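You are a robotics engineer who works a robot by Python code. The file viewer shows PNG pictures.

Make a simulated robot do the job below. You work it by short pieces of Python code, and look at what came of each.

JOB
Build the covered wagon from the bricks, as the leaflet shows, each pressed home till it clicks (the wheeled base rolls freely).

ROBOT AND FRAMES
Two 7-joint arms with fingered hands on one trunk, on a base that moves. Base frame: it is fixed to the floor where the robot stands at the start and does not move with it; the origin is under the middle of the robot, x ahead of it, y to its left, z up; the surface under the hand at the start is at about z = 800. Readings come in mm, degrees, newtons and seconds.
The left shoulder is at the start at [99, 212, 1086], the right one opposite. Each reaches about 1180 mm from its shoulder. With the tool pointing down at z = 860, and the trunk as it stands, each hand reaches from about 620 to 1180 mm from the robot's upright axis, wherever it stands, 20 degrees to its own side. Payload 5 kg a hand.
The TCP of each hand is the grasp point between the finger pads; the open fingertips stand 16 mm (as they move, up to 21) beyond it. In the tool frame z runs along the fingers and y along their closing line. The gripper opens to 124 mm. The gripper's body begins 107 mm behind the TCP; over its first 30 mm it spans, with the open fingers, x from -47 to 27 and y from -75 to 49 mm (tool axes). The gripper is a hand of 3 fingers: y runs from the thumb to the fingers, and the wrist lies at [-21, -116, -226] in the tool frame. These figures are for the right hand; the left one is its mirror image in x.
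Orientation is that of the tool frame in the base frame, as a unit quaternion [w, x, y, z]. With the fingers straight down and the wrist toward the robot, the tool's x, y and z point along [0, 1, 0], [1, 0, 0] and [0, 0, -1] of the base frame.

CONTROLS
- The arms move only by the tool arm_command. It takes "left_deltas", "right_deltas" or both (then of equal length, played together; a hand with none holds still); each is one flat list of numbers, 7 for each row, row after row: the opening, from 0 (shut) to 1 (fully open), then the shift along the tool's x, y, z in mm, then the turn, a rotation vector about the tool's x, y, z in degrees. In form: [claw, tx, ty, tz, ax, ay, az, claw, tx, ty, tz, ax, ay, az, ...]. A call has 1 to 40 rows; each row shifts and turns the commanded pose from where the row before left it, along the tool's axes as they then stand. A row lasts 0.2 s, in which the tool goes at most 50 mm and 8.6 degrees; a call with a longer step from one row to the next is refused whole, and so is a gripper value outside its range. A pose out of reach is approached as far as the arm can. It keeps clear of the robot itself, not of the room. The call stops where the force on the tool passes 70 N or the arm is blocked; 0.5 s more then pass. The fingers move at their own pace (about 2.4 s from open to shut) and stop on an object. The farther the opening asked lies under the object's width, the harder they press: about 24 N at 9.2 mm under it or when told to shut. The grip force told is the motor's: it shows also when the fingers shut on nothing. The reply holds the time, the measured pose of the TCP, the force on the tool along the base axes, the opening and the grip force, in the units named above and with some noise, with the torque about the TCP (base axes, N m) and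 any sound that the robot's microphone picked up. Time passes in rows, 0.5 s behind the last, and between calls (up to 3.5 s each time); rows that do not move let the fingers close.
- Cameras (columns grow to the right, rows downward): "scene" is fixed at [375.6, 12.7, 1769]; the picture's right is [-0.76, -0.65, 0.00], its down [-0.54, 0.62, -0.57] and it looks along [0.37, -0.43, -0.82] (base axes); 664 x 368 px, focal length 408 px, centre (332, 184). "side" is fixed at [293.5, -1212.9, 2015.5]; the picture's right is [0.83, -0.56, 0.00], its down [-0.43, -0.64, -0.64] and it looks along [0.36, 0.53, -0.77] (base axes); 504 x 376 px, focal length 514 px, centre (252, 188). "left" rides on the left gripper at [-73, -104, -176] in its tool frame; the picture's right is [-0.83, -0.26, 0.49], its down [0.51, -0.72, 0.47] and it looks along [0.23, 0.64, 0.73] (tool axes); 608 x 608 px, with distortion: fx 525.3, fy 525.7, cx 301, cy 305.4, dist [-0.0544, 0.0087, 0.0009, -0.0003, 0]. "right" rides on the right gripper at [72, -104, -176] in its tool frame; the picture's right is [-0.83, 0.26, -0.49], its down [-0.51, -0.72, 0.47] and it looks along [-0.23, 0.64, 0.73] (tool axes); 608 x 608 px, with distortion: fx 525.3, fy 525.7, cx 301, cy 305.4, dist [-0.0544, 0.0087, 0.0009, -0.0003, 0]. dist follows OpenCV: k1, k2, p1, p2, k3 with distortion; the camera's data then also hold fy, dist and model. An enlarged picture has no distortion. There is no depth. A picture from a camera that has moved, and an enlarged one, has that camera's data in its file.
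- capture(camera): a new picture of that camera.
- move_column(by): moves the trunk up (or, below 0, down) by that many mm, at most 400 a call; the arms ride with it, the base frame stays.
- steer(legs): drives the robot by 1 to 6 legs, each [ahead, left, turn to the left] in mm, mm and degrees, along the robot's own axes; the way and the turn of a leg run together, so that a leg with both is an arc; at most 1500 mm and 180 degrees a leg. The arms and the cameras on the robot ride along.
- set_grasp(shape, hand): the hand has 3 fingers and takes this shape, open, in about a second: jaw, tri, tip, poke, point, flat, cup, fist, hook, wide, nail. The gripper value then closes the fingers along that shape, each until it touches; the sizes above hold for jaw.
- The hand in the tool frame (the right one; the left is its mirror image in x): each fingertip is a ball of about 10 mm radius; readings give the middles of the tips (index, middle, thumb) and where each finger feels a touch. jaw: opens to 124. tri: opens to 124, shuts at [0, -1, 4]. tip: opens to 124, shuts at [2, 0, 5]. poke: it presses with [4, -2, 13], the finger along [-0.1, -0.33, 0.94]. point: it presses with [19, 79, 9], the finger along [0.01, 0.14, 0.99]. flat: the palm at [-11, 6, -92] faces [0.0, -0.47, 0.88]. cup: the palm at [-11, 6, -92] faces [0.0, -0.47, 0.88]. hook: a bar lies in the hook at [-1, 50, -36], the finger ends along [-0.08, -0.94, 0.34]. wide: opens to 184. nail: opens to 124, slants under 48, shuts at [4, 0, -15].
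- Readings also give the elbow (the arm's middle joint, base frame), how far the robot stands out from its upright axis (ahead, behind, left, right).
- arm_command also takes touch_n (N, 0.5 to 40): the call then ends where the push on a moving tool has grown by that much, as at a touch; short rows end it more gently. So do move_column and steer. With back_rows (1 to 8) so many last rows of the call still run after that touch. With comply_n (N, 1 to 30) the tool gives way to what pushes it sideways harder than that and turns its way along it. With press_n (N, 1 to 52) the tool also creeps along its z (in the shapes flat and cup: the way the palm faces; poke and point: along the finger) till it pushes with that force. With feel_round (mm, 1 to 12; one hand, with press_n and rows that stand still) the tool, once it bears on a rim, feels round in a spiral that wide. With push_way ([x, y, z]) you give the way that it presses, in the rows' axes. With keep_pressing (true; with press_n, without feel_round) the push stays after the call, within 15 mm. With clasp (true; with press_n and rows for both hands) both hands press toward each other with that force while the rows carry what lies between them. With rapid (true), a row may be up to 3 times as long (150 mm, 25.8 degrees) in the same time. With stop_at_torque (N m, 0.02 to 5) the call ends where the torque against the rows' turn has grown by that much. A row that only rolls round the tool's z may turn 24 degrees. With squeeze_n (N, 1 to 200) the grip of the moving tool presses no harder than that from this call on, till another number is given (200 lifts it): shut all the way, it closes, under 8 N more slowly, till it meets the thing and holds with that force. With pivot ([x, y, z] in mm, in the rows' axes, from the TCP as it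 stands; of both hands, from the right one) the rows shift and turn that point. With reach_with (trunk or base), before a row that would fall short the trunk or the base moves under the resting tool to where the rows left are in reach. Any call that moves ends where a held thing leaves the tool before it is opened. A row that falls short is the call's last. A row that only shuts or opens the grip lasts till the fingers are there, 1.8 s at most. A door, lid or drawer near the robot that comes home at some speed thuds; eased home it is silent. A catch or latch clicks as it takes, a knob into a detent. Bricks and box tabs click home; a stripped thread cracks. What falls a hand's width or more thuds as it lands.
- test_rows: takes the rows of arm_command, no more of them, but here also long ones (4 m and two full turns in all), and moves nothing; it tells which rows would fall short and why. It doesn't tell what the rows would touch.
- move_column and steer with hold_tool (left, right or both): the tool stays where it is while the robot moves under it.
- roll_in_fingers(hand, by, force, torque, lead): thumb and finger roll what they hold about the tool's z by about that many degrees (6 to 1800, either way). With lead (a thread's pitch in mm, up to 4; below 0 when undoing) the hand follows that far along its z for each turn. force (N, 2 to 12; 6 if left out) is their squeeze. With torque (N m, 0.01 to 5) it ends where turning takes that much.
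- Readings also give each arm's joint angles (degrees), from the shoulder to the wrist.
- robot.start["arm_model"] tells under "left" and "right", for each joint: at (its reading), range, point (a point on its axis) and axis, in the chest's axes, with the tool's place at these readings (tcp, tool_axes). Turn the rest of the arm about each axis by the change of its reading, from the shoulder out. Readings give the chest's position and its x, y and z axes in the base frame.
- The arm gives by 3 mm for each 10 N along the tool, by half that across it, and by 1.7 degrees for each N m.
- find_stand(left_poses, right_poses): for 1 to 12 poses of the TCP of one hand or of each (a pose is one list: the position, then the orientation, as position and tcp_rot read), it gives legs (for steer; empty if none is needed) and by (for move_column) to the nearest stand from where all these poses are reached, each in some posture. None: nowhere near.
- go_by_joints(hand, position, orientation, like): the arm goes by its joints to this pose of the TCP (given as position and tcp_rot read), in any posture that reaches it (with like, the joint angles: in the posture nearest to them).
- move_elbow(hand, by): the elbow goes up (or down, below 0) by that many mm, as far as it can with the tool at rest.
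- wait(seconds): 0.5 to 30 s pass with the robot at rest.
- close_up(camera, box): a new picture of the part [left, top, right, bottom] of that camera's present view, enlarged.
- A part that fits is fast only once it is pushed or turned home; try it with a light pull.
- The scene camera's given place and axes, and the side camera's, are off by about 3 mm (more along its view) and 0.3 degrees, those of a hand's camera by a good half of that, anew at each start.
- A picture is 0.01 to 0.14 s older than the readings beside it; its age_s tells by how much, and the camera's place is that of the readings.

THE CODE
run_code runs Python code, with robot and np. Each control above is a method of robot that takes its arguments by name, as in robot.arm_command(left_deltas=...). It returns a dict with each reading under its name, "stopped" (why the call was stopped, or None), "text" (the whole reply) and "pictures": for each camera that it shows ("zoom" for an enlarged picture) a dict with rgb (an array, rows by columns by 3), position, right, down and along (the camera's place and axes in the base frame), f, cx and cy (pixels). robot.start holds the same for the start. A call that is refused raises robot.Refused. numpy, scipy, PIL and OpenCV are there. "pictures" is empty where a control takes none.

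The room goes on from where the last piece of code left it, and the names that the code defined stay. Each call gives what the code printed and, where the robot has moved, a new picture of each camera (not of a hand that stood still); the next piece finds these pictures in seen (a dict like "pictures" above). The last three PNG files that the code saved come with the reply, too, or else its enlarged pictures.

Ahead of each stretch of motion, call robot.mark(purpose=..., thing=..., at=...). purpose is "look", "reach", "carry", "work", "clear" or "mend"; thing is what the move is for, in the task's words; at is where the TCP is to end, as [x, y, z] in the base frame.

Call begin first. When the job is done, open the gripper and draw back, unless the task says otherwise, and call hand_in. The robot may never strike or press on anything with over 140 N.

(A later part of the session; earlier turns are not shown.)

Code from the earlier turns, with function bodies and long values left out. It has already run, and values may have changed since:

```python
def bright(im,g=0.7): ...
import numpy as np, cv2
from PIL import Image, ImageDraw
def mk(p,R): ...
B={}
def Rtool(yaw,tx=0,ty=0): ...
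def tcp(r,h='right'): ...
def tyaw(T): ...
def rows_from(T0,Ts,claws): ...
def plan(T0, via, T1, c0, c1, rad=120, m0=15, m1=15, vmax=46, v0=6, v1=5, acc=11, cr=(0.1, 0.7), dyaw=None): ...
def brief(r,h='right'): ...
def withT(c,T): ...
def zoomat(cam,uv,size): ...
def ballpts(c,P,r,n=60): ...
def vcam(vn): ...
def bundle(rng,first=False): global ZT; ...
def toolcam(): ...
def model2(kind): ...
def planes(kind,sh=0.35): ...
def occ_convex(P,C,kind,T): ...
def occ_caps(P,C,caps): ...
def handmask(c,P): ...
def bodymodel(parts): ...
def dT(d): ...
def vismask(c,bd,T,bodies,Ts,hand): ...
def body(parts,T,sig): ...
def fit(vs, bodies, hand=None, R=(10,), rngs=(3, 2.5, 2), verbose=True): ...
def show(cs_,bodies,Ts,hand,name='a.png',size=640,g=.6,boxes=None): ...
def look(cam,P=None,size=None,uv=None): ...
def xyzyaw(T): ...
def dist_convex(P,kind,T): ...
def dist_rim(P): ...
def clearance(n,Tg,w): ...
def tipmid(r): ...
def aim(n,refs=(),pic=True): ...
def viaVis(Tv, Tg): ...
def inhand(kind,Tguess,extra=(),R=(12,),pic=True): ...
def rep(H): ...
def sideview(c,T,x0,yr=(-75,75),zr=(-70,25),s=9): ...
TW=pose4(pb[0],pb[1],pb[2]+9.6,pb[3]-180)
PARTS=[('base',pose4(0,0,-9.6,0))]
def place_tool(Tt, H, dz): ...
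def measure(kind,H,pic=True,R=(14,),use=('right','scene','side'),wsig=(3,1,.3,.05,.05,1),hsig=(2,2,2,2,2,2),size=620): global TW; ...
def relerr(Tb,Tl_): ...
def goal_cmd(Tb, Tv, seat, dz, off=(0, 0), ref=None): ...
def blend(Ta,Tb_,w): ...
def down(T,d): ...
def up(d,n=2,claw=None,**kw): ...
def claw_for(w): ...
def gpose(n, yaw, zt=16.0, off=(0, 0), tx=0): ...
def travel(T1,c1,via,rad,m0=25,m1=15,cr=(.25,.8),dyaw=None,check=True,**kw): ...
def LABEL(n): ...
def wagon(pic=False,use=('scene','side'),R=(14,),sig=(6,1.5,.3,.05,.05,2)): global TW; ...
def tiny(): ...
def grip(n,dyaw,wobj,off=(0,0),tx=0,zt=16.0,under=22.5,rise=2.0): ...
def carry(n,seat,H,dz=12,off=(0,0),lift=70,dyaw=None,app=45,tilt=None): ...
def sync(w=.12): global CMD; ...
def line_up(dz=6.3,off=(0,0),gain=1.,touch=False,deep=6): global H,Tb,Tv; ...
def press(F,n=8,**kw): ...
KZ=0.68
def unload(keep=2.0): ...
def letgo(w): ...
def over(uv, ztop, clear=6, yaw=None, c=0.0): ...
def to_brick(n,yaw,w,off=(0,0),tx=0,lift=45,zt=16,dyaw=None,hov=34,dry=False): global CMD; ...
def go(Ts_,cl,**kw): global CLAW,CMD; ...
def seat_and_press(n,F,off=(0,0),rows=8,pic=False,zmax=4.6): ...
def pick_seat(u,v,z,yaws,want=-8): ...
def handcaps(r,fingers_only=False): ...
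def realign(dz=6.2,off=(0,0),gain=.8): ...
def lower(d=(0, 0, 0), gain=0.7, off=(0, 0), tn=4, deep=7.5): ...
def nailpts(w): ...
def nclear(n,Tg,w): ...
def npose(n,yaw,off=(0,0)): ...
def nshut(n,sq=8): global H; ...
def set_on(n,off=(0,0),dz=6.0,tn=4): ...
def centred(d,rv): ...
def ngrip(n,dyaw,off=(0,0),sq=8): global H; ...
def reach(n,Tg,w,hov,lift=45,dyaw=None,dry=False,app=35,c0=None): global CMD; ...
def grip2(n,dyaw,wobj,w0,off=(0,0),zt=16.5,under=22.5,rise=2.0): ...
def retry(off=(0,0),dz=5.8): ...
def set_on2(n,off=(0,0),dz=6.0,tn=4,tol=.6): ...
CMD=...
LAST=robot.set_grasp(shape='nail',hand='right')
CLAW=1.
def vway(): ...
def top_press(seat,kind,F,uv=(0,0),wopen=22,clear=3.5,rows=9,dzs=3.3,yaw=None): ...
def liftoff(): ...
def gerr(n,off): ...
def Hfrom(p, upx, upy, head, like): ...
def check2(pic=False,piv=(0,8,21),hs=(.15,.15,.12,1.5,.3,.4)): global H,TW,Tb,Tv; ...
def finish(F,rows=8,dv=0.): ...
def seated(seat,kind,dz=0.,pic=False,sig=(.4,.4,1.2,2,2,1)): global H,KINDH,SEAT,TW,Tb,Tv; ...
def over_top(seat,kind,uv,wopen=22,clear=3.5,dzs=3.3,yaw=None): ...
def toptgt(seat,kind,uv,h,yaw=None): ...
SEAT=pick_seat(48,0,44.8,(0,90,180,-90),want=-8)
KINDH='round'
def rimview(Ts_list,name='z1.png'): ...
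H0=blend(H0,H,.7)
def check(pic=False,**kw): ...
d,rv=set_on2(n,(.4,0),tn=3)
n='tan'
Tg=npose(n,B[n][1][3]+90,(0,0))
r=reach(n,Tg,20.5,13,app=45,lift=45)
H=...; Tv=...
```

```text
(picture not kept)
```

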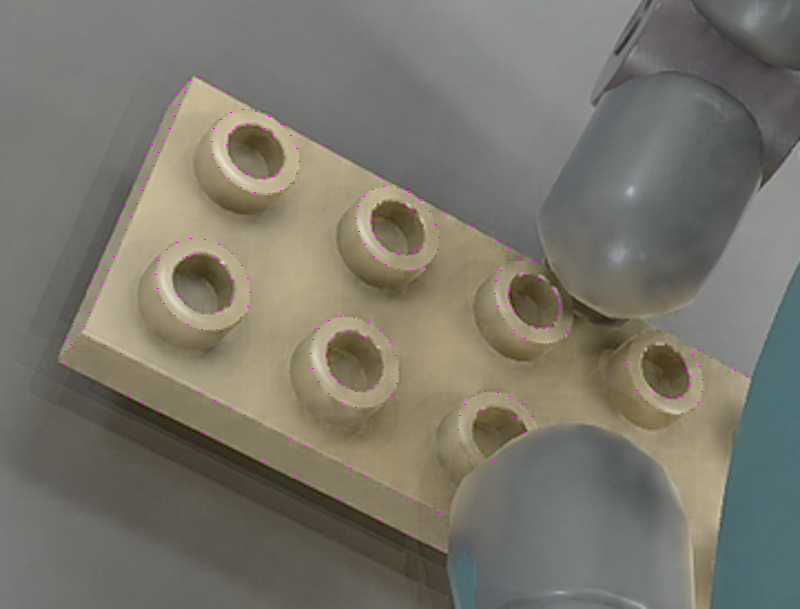

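```python
H0=H.copy(); SEAT=pick_seat(-16,0,64,(0,180),want=-8); KINDH='p26'
def check(pic=False,**kw): return check2(pic,**{**dict(piv=(0,0,8),hs=(.6,.6,.6,1.2,1.2,1.2)),**kw})
r=carry(n,SEAT,H,13,(-.5,0),tilt=True,lift=70)
ok=False
if r is not None and not r['stopped']:
    d,rv=check(); H0=H.copy()
    d,rv=set_on2(n,(0,0),tn=3); print(centred(d,rv)); check(True)
```

```text
way error [ 0.8 -0.2 -0.7]
t 489.3 p [ 623.2 -782.1  910. ] yaw -7.8 tilt [-4.2 -0.8] F [0.6, -0.1, -0.4] w 15.4 gf 5.0 tips [4.9, 17.7, -14.1] [3.2, -18.2, -15.7] q [125, 99, -84, 92, 89, -54, 0] el [55, -691, 1092] stopped: None
    {'right_touch': [[9.7, 12.6, -5.0], None, [8.8, -12.1, -6.1]]}
  fit: right/0 90% of 370 | right/1 78% of 1214 | scene/0 81% of 511 | scene/1 74% of 1366 | side/0 85% of 330 | side/1 75% of 1414
  wagon [ 620.61 -795.27  832.13  -95.76] tool vis-read [-0.45 -0.15 -0.08]
  brick from its seat (u,v,z) [-0.19  0.73 11.8 ] turn about u,v,z [1.05 0.88 1.07]
  in hand: bottom centre [ 3.02 -0.34  1.92] up [-1.84  3.07] x-axis heading 177.05
  by the known hold:  brick from its seat (u,v,z) [-0.08  0.35 12.18] turn about u,v,z [ 0.03 -0.24  0.04]
t 490.3 p [ 620.9 -781.8  905. ] yaw -8.3 tilt [-3.1 -1.5] F [0.2, 0.1, -0.7] w 15.4 gf 5.2 tips [4.9, 17.7, -14.1] [3.2, -18.2, -15.7] q [124, 99, -84, 92, 88, -54, 2] el [63, -688, 1093] stopped: None
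    {'right_touch': [[9.9, 13.3, -4.7], None, [9.1, -12.7, -5.5]]}
  fit: right/0 89% of 370 | right/1 78% of 1077 | scene/0 79% of 502 | scene/1 74% of 1272 | side/0 90% of 335 | side/1 74% of 1426
  wagon [ 620.6  -795.34  832.04  -95.74] tool vis-read [-0.12  0.15 -0.02]
  brick from its seat (u,v,z) [-0.67 -1.23  6.9 ] turn about u,v,z [0.03 0.36 0.37]
  in hand: bottom centre [ 3.03 -0.31  1.94] up [-1.86  2.97] x-axis heading 177.05
  by the known hold:  brick from its seat (u,v,z) [-0.65 -1.27  6.92] turn about u,v,z [-0.07  0.34  0.38]
t 490.8 p [ 622.4 -781.7  905.6] yaw -8.8 tilt [-3.1 -1.5] F [-0.6, -1.0, -0.1] w 15.4 gf 5.6 tips [4.9, 17.7, -14.1] [3.2, -18.2, -15.7] q [124, 99, -84, 92, 87, -54, 3] el [64, -690, 1090] stopped: None
    {'right_touch': [[9.4, 12.9, -5.0], None, [8.6, -12.0, -6.1]]}
  fit: right/0 86% of 380 | right/1 77% of 1097 | scene/0 81% of 516 | scene/1 73% of 1282 | side/0 89% of 336 | side/1 75% of 1422
  wagon [ 620.68 -795.25  832.08  -95.78] tool vis-read [ 0.09  0.27 -1.3 ]
  brick from its seat (u,v,z) [-0.92  0.42  6.11] turn about u,v,z [ 0.03  0.36 -0.08]
  in hand: bottom centre [ 3.01 -0.25  2.  ] up [-1.93  2.9 ] x-axis heading 177.0
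  by the known hold:  brick from its seat (u,v,z) [-0.93  0.33  6.19] turn about u,v,z [-0.15  0.27 -0.13]
t 492.3 p [ 622.5 -783.9  903. ] yaw -8.9 tilt [-2.9 -2.2] F [-1.3, 0.2, 0.0] w 15.8 gf 7.8 tips [4.9, 17.7, -14.1] [2.1, -19.0, -16.0] q [124, 99, -84, 92, 86, -54, 3] el [64, -690, 1090] stopped: stopped in row 5 (right hand): the force on the tool changed by as much as was asked; the commanded pose now lies on the row's line, as far along as the tool got
    {'right_touch': [[9.9, 13.0, -5.2], None, [9.5, -12.8, -6.1]], 'stopped in row 5 (right hand)': "the force on the tool changed by as much as was asked; the commanded pose now lies on the row's line, as far along as the tool got"}
  fit: right/0 89% of 392 | right/1 76% of 1078 | scene/0 77% of 525 | scene/1 73% of 1273 | side/0 89% of 338 | side/1 78% of 1402
  wagon [ 620.94 -795.65  832.09  -95.93] tool vis-read [-0.    0.78 -1.38]
  brick from its seat (u,v,z) [ 0.   -0.04  3.66] turn about u,v,z [-0.29 -0.14 -0.09]
  in hand: bottom centre [ 3.39 -0.54  1.71] up [-2.1   3.29] x-axis heading 177.22
  by the known hold:  brick from its seat (u,v,z) [0.39 0.15 3.47] turn about u,v,z [-0.08 -0.42  0.07]
True
  fit: right/0 88% of 392 | right/1 76% of 1078 | scene/0 76% of 525 | scene/1 74% of 1273 | side/0 89% of 337 | side/1 76% of 1401
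  wagon [ 620.93 -795.65  832.09  -95.93] tool vis-read [-0.01  0.78 -1.37]
  brick from its seat (u,v,z) [ 0.01 -0.03  3.65] turn about u,v,z [-0.25 -0.16 -0.09]
  in hand: bottom centre [ 3.38 -0.52  1.73] up [-2.09  3.26] x-axis heading 177.21
  by the known hold:  brick from its seat (u,v,z) [0.39 0.14 3.48] turn about u,v,z [-0.08 -0.42  0.07]
at 492 s; pictures: scene, right, side, none.png, a.png
```

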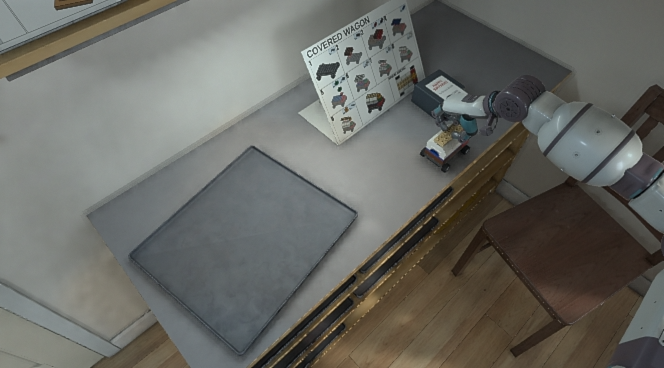

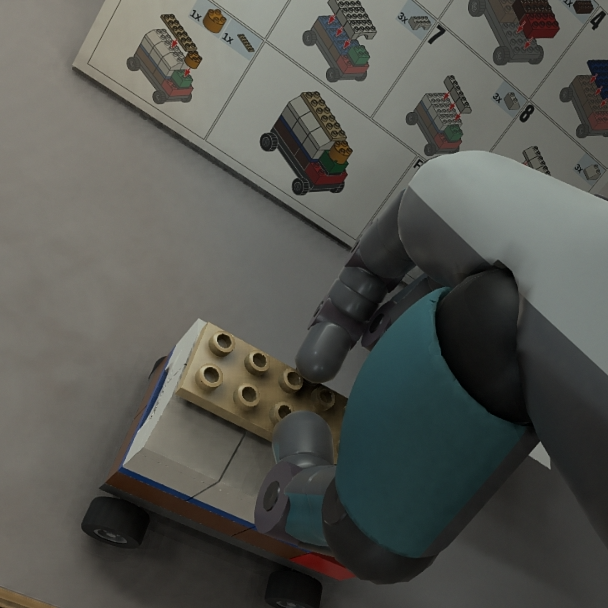

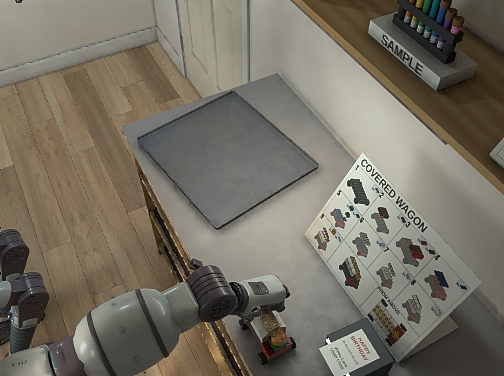

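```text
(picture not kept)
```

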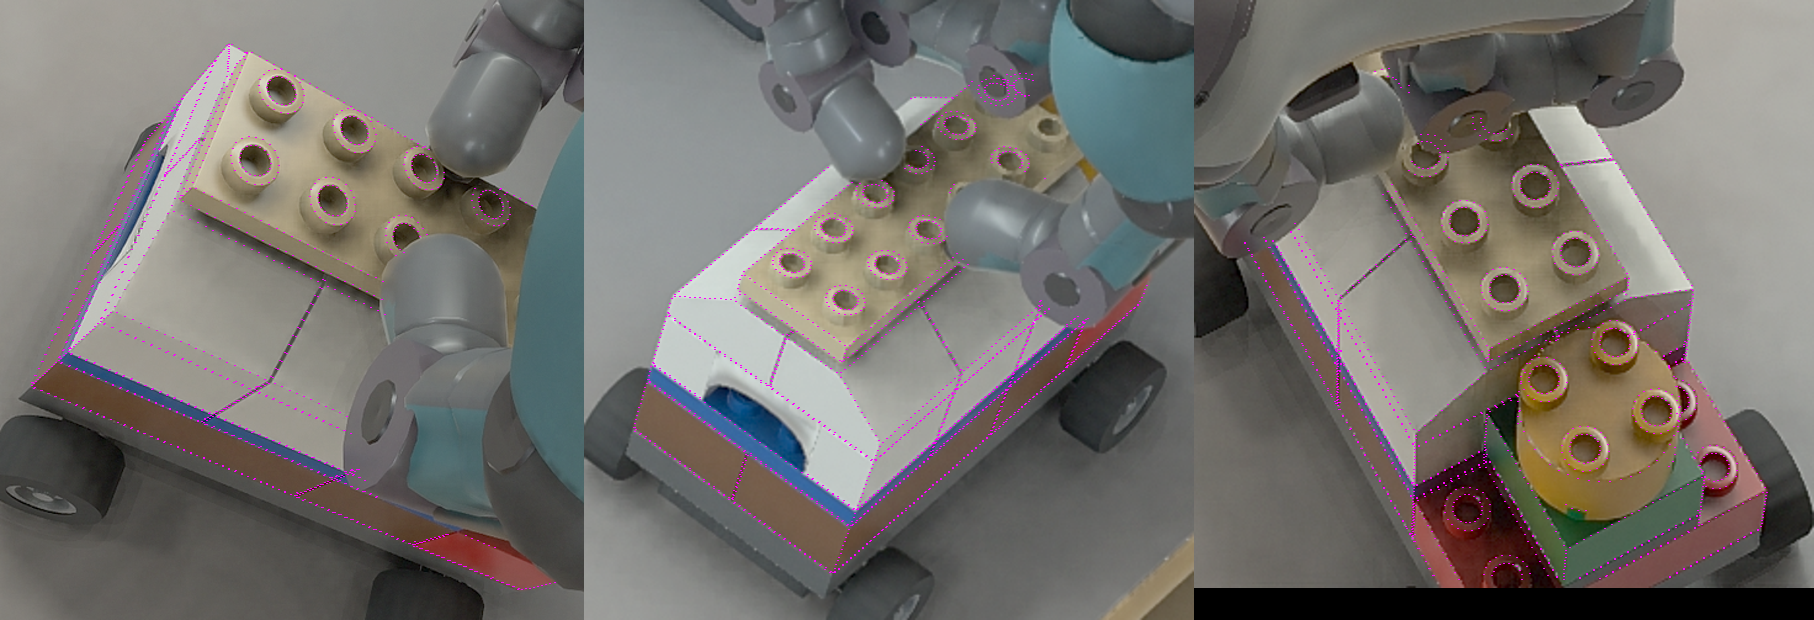

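```python
sync(0); T0=CMD.copy(); rows=10
Ts_=[mk(T0[:3,3]-.6*min(1,i/5)*TW[:3,1],T0[:3,:3]) for i in range(rows)]
r=go(Ts_,[CLAW]*rows,press_n=50,push_way=vway(),squeeze_n=18); brief(r)
ok='click' in str(r.get('heard')); print('CLICK' if ok else 'no click'); d,rv=seated(SEAT,KINDH,0 if ok else 1.5,True)
```

```text
t 494.4 p [ 622.4 -779.3  893.2] yaw -9.2 tilt [-4.3 -1.9] F [-1.6, 0.6, 50.1] w 22.7 gf 4.7 tips [4.6, 19.0, -17.2] [2.7, -18.3, -20.0] q [122, 99, -84, 92, 87, -51, 4] el [58, -690, 1095] stopped: None
    {'right_mean force': [-1.46, 0.07, 46.8], 'right_touch': [[7.8, 12.9, -9.9], None, [1.0, -11.6, -10.0]], 'heard': 'click'}
CLICK
  fit: right/0 90% of 372 | right/1 74% of 1072 | scene/0 80% of 462 | scene/1 71% of 1156 | side/0 85% of 310 | side/1 75% of 1453
  wagon [ 621.14 -791.58  832.15  -95.85]
  brick from its seat (u,v,z) [ 0.02  0.03 -0.04] turn about u,v,z [ 0.14 -0.13  0.02]
  in hand: bottom centre [ 3.14  0.55 -2.5 ] up [-1.72  4.22] x-axis heading 176.71
at 495 s; pictures: scene, right, left, side, a.png
```

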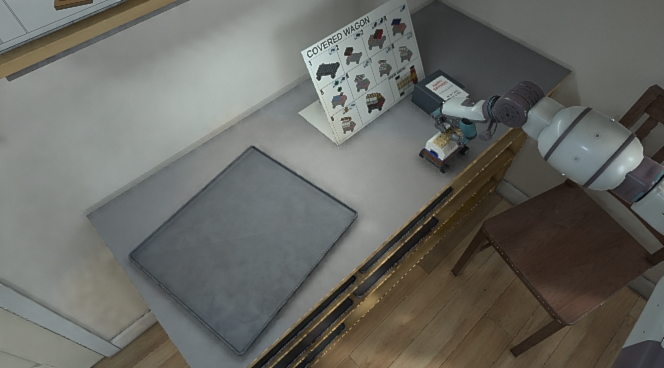

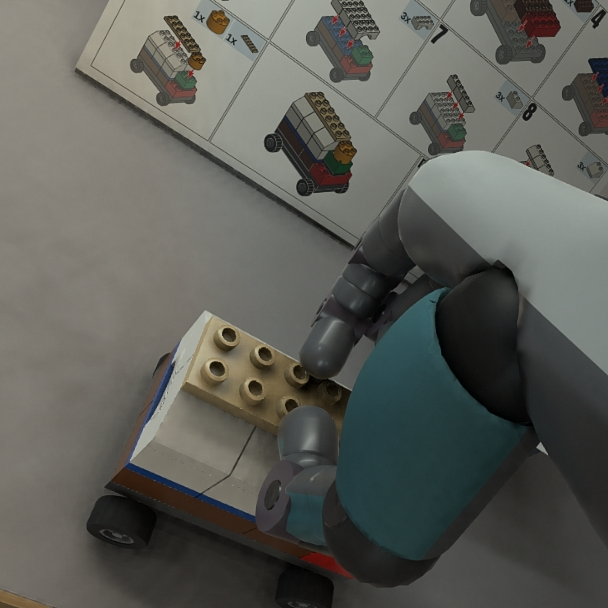

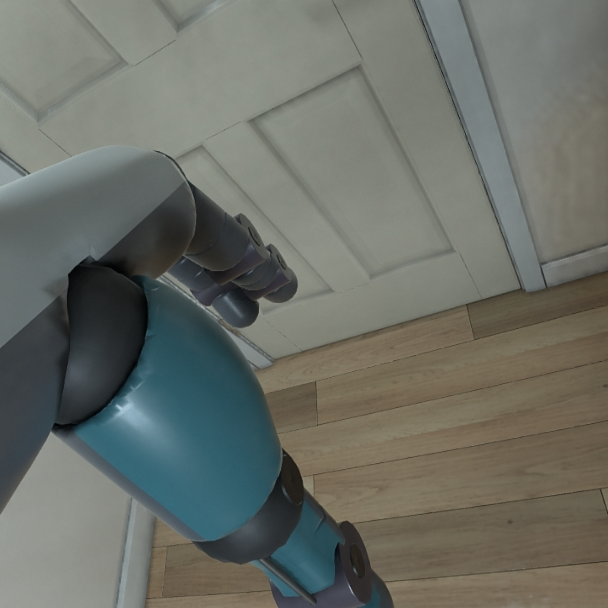

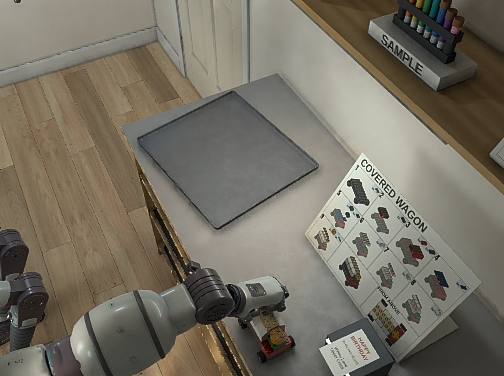

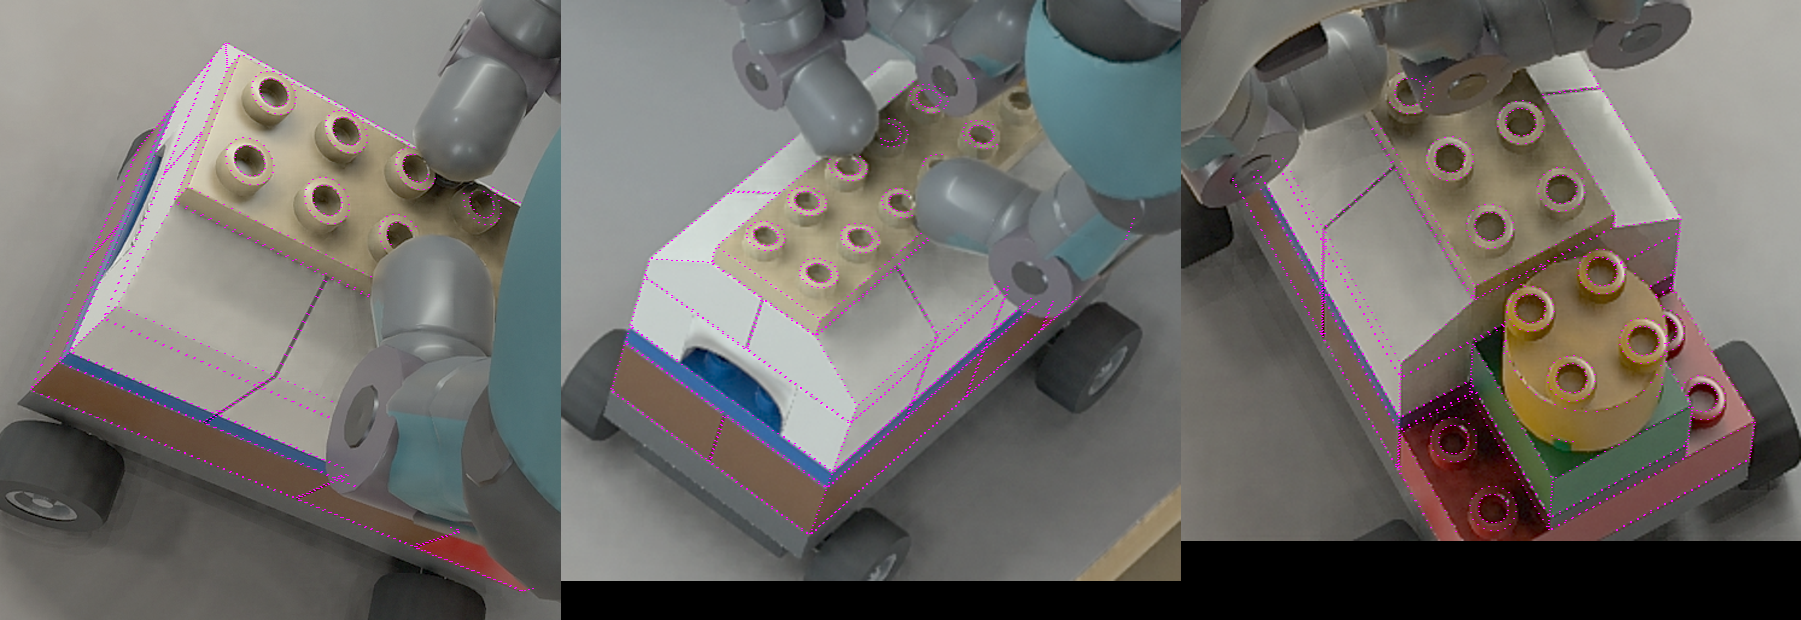

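```python
PARTS.append((KINDH,SEAT))
Pend=np.array([565.,-755.,1035.])
robot.mark(purpose='clear',thing=LABEL(n),at=[float(v) for v in Pend])
sync(0); d=(LAST['right_contact_force'][2]-3.5)*KZ; T=CMD.copy()
r=go([down(T,-d*w) for w in(.2,.45,.7,.9,1)],[CLAW]*5); brief(r); sync(0)
letgo(26)
if not LAST['stopped'] and LAST['right_grip_width']>22:
    dp=max(0,LAST['right_contact_force'][2])*KZ
    T1=mk(Pend,Rtool(tyaw(CMD)))
    Ts_,cl=plan(CMD,[CMD[:3,3]+[0,0,70+dp]],T1,CLAW,1.0,rad=40,m0=25,m1=10,cr=(.3,.5),vmax=28,v0=4,v1=4,acc=7)
    Ts_+=[Ts_[-1]]*3; cl+=[1.0]*3
    t=robot.test_rows(right_deltas=rows_from(CMD,Ts_,cl)); print(t['text'][:60],len(Ts_))
    if 'every row is in reach' in t: r=go(Ts_,cl); brief(r)
wagon(pic=True)
```

```text
t 495.8 p [ 622.  -782.3  897.3] yaw -8.9 tilt [-3.2 -1.9] F [1.4, -0.3, 2.6] w 15.2 gf 4.5 tips [4.7, 17.6, -15.0] [3.2, -17.6, -16.8] q [122, 99, -83, 92, 87, -53, 3] el [60, -690, 1097] stopped: None
    {'right_touch': [[7.3, 12.5, -6.6], None, [3.6, -11.1, -7.4]]}
t 497.3 p [ 622.2 -781.1  894.7] yaw -8.8 tilt [-3.  -2.1] F [0.5, -0.1, 0.3] w 27.7 gf 0.1 tips [4.2, 23.7, -14.2] [3.9, -24.5, -16.3] q [121, 99, -83, 92, 87, -53, 3] el [60, -690, 1097] stopped: None
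    {'right_mean force': [0.68, -0.09, 1.75], 'right_touch': [[-1.8, 18.1, -6.1], None, None]}
every row is in reach
right fingertips at the last pose, as  13
t 500.0 p [ 564.  -755.3 1036.1] yaw -9.1 tilt [ 0.1 -0.2] F [0.6, 0.6, -0.4] w 111.2 gf 0.1 tips [0.6, 70.5, 2.9] [0.1, -71.3, 1.4] q [129, 101, -71, 96, 89, -75, 4] el [43, -689, 1096] stopped: None
    {'right_mean force': [-0.05, -0.14, 0.17]}
  fit: scene/0 80% of 2459 | side/0 81% of 2616
  wagon [ 620.83 -795.19  832.12  -95.85] moved [-0.31 -3.61 -0.03 -0.  ]
at 500 s; pictures: scene, right, left, side, w.png
```

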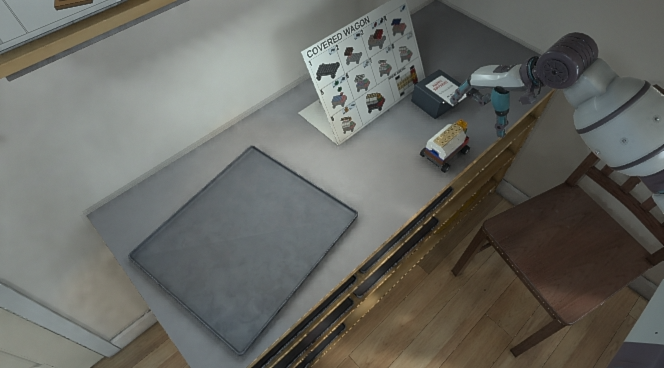

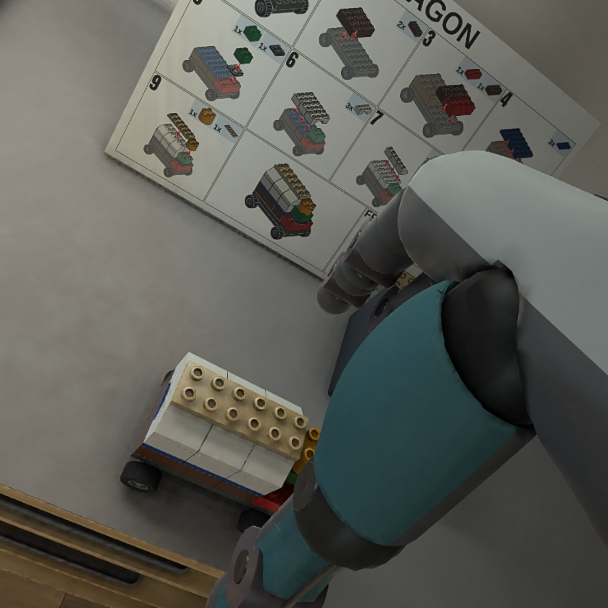

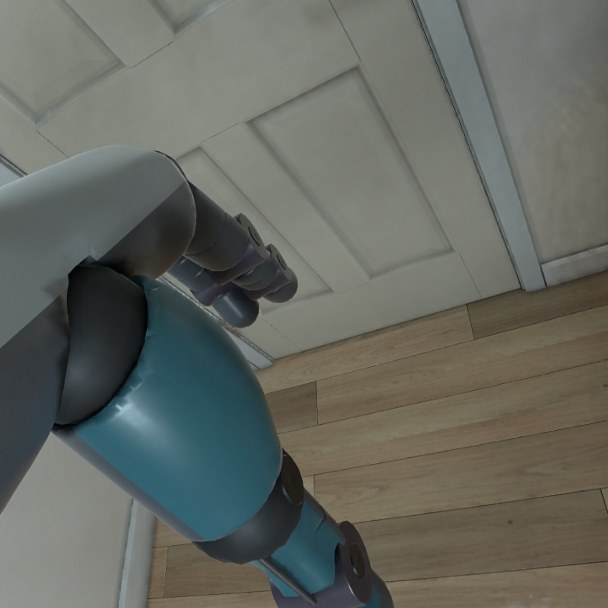

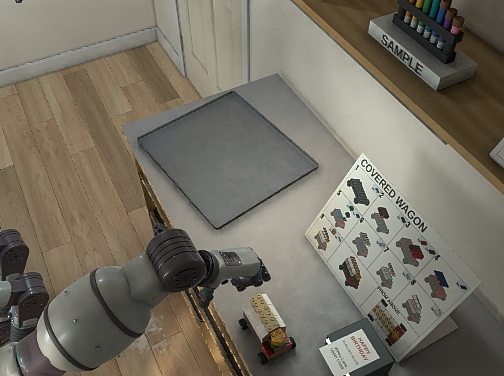

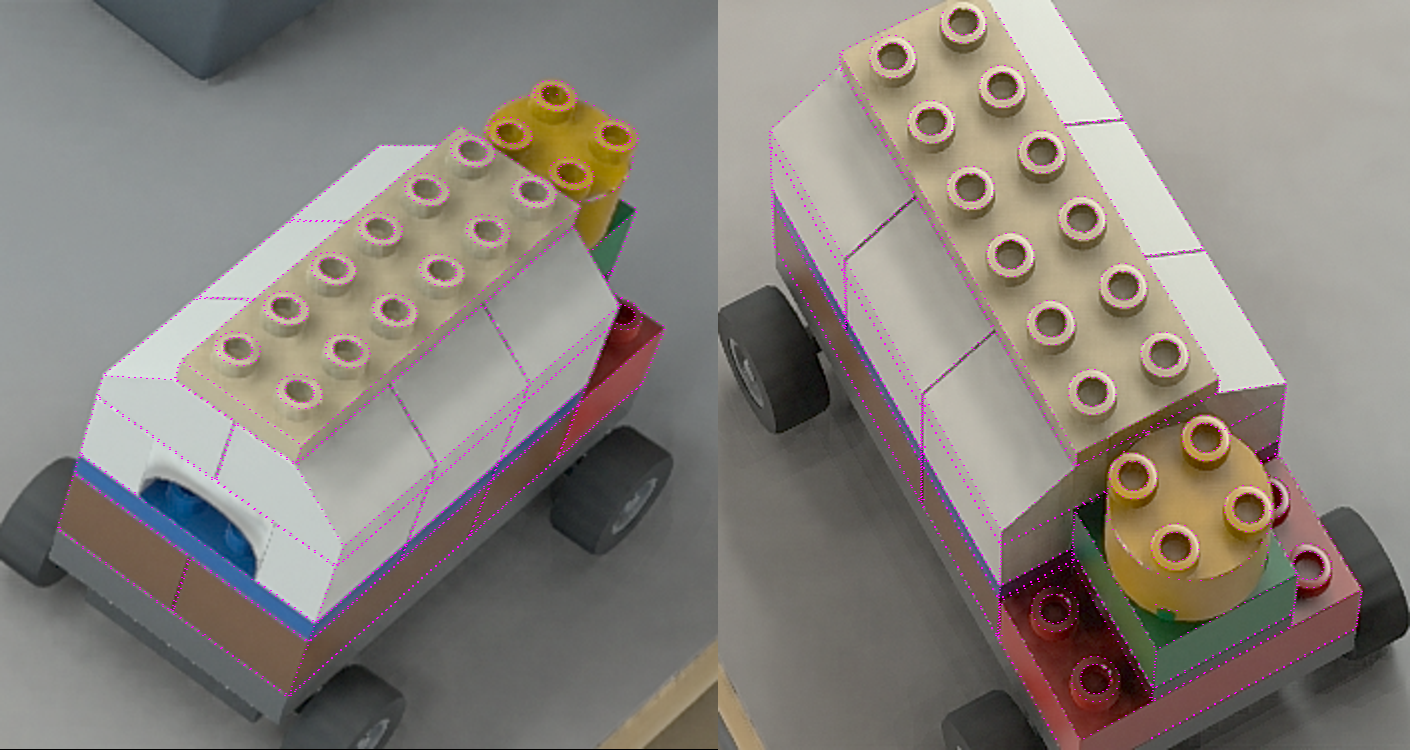

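```python
P=TW[:3,3]+[0,0,30]
c1=look('scene',P,size=112); c2=look('side',P,size=110); c3=look('right',uv=(220,445),size=220)
def rs(c,h): im=Image.fromarray(bright(c['rgb'],.75)); return im.resize((int(im.width*h/im.height),h),Image.BICUBIC)
ims=[rs(c1,620).crop((230,0,900,620)),rs(c2,620).crop((100,0,730,620)),rs(c3,620)]
W=Image.new('RGB',(sum(i.width for i in ims),620)); x=0
for i in ims: W.paste(i,(x,0)); x+=i.width
W.save('f1.png')
a0=robot.start['pictures']; rows_=[]
for cam in('scene','side'):
    a=a0[cam]['rgb']; b=robot.capture(camera=cam)['pictures'][cam]['rgb']
    df=np.clip(np.abs(a.astype(int)-b.astype(int))*3,0,255).astype(np.uint8)
    Image.fromarray(np.hstack([a,b,df])).save('f_%s.png'%cam)
T_=TW.copy(); wagon(); print(len(PARTS)-1,'parts on the base; from the start',(TW[:2,3]-[627.6,-779.7]).round(1), 'left hand',LAST['left_grip_width'])
```

```text
fit: scene/0 79% of 2459 | side/0 80% of 2611
  wagon [ 620.84 -795.21  832.1   -95.85] moved [ 0.01 -0.02 -0.02 -0.  ]
20 parts on the base; from the start [ -6.8 -15.5] left hand 123.7
at 504 s; pictures: f1.png, f_scene.png, f_side.png
```

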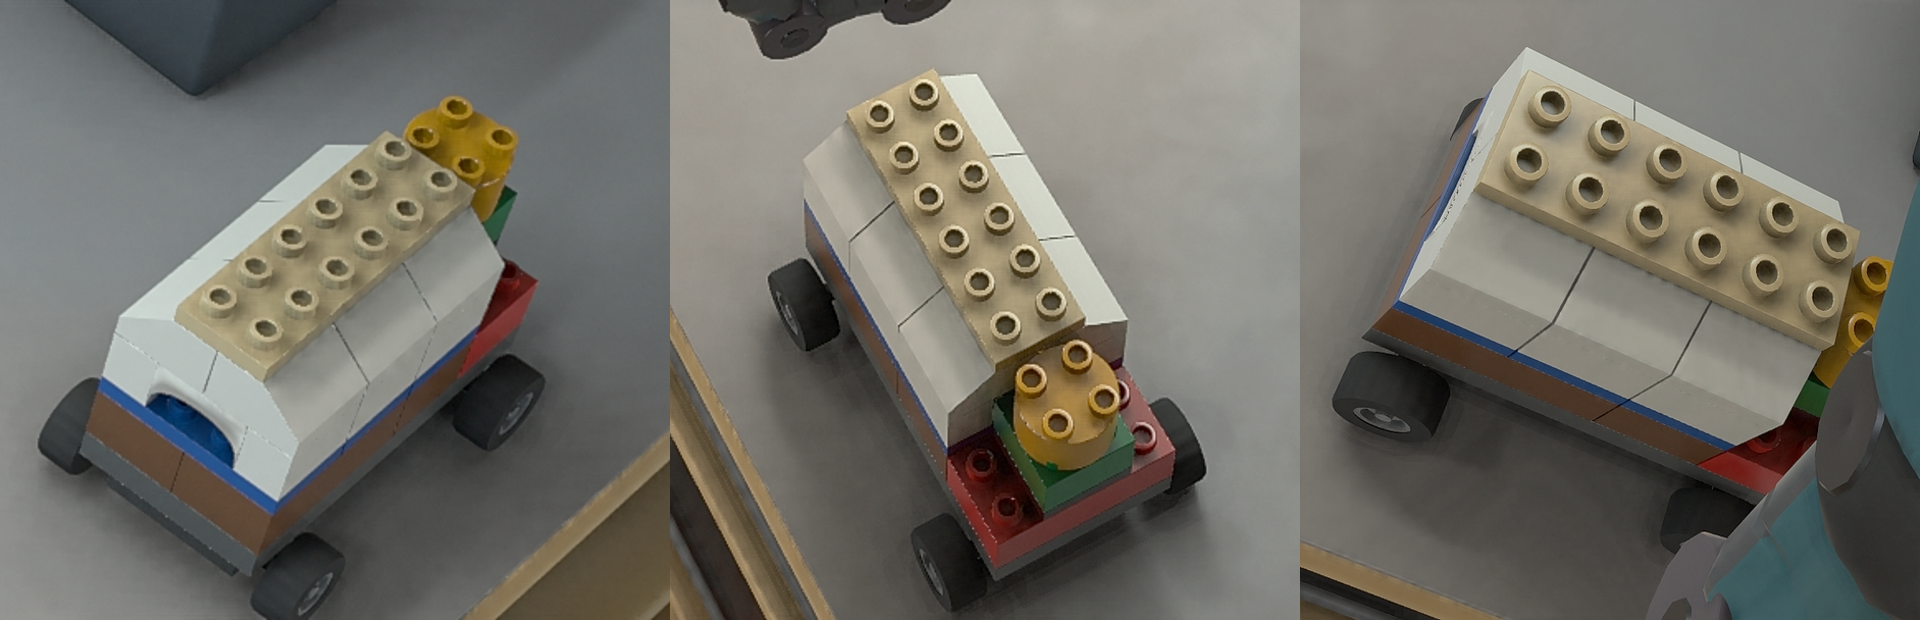

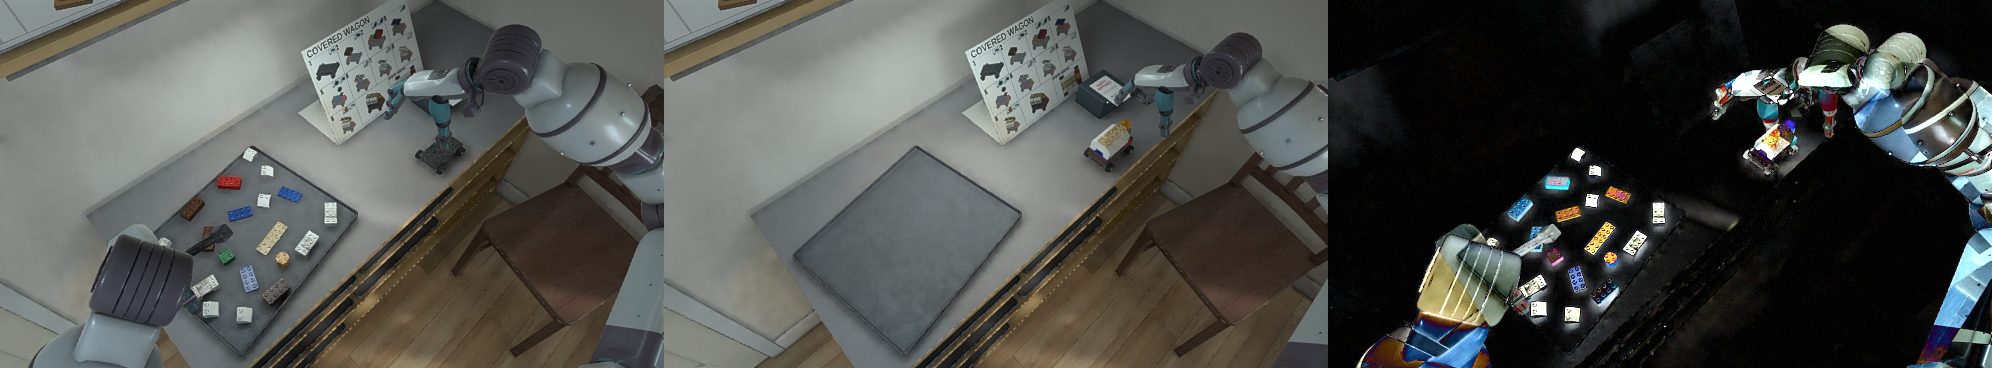

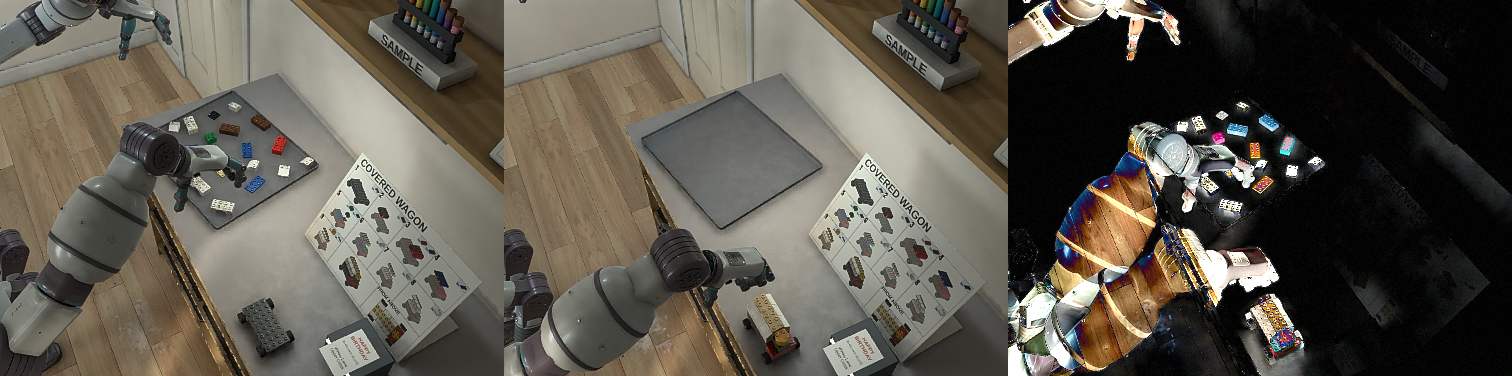

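Request:
hand_in()

```text
Handed in.
```

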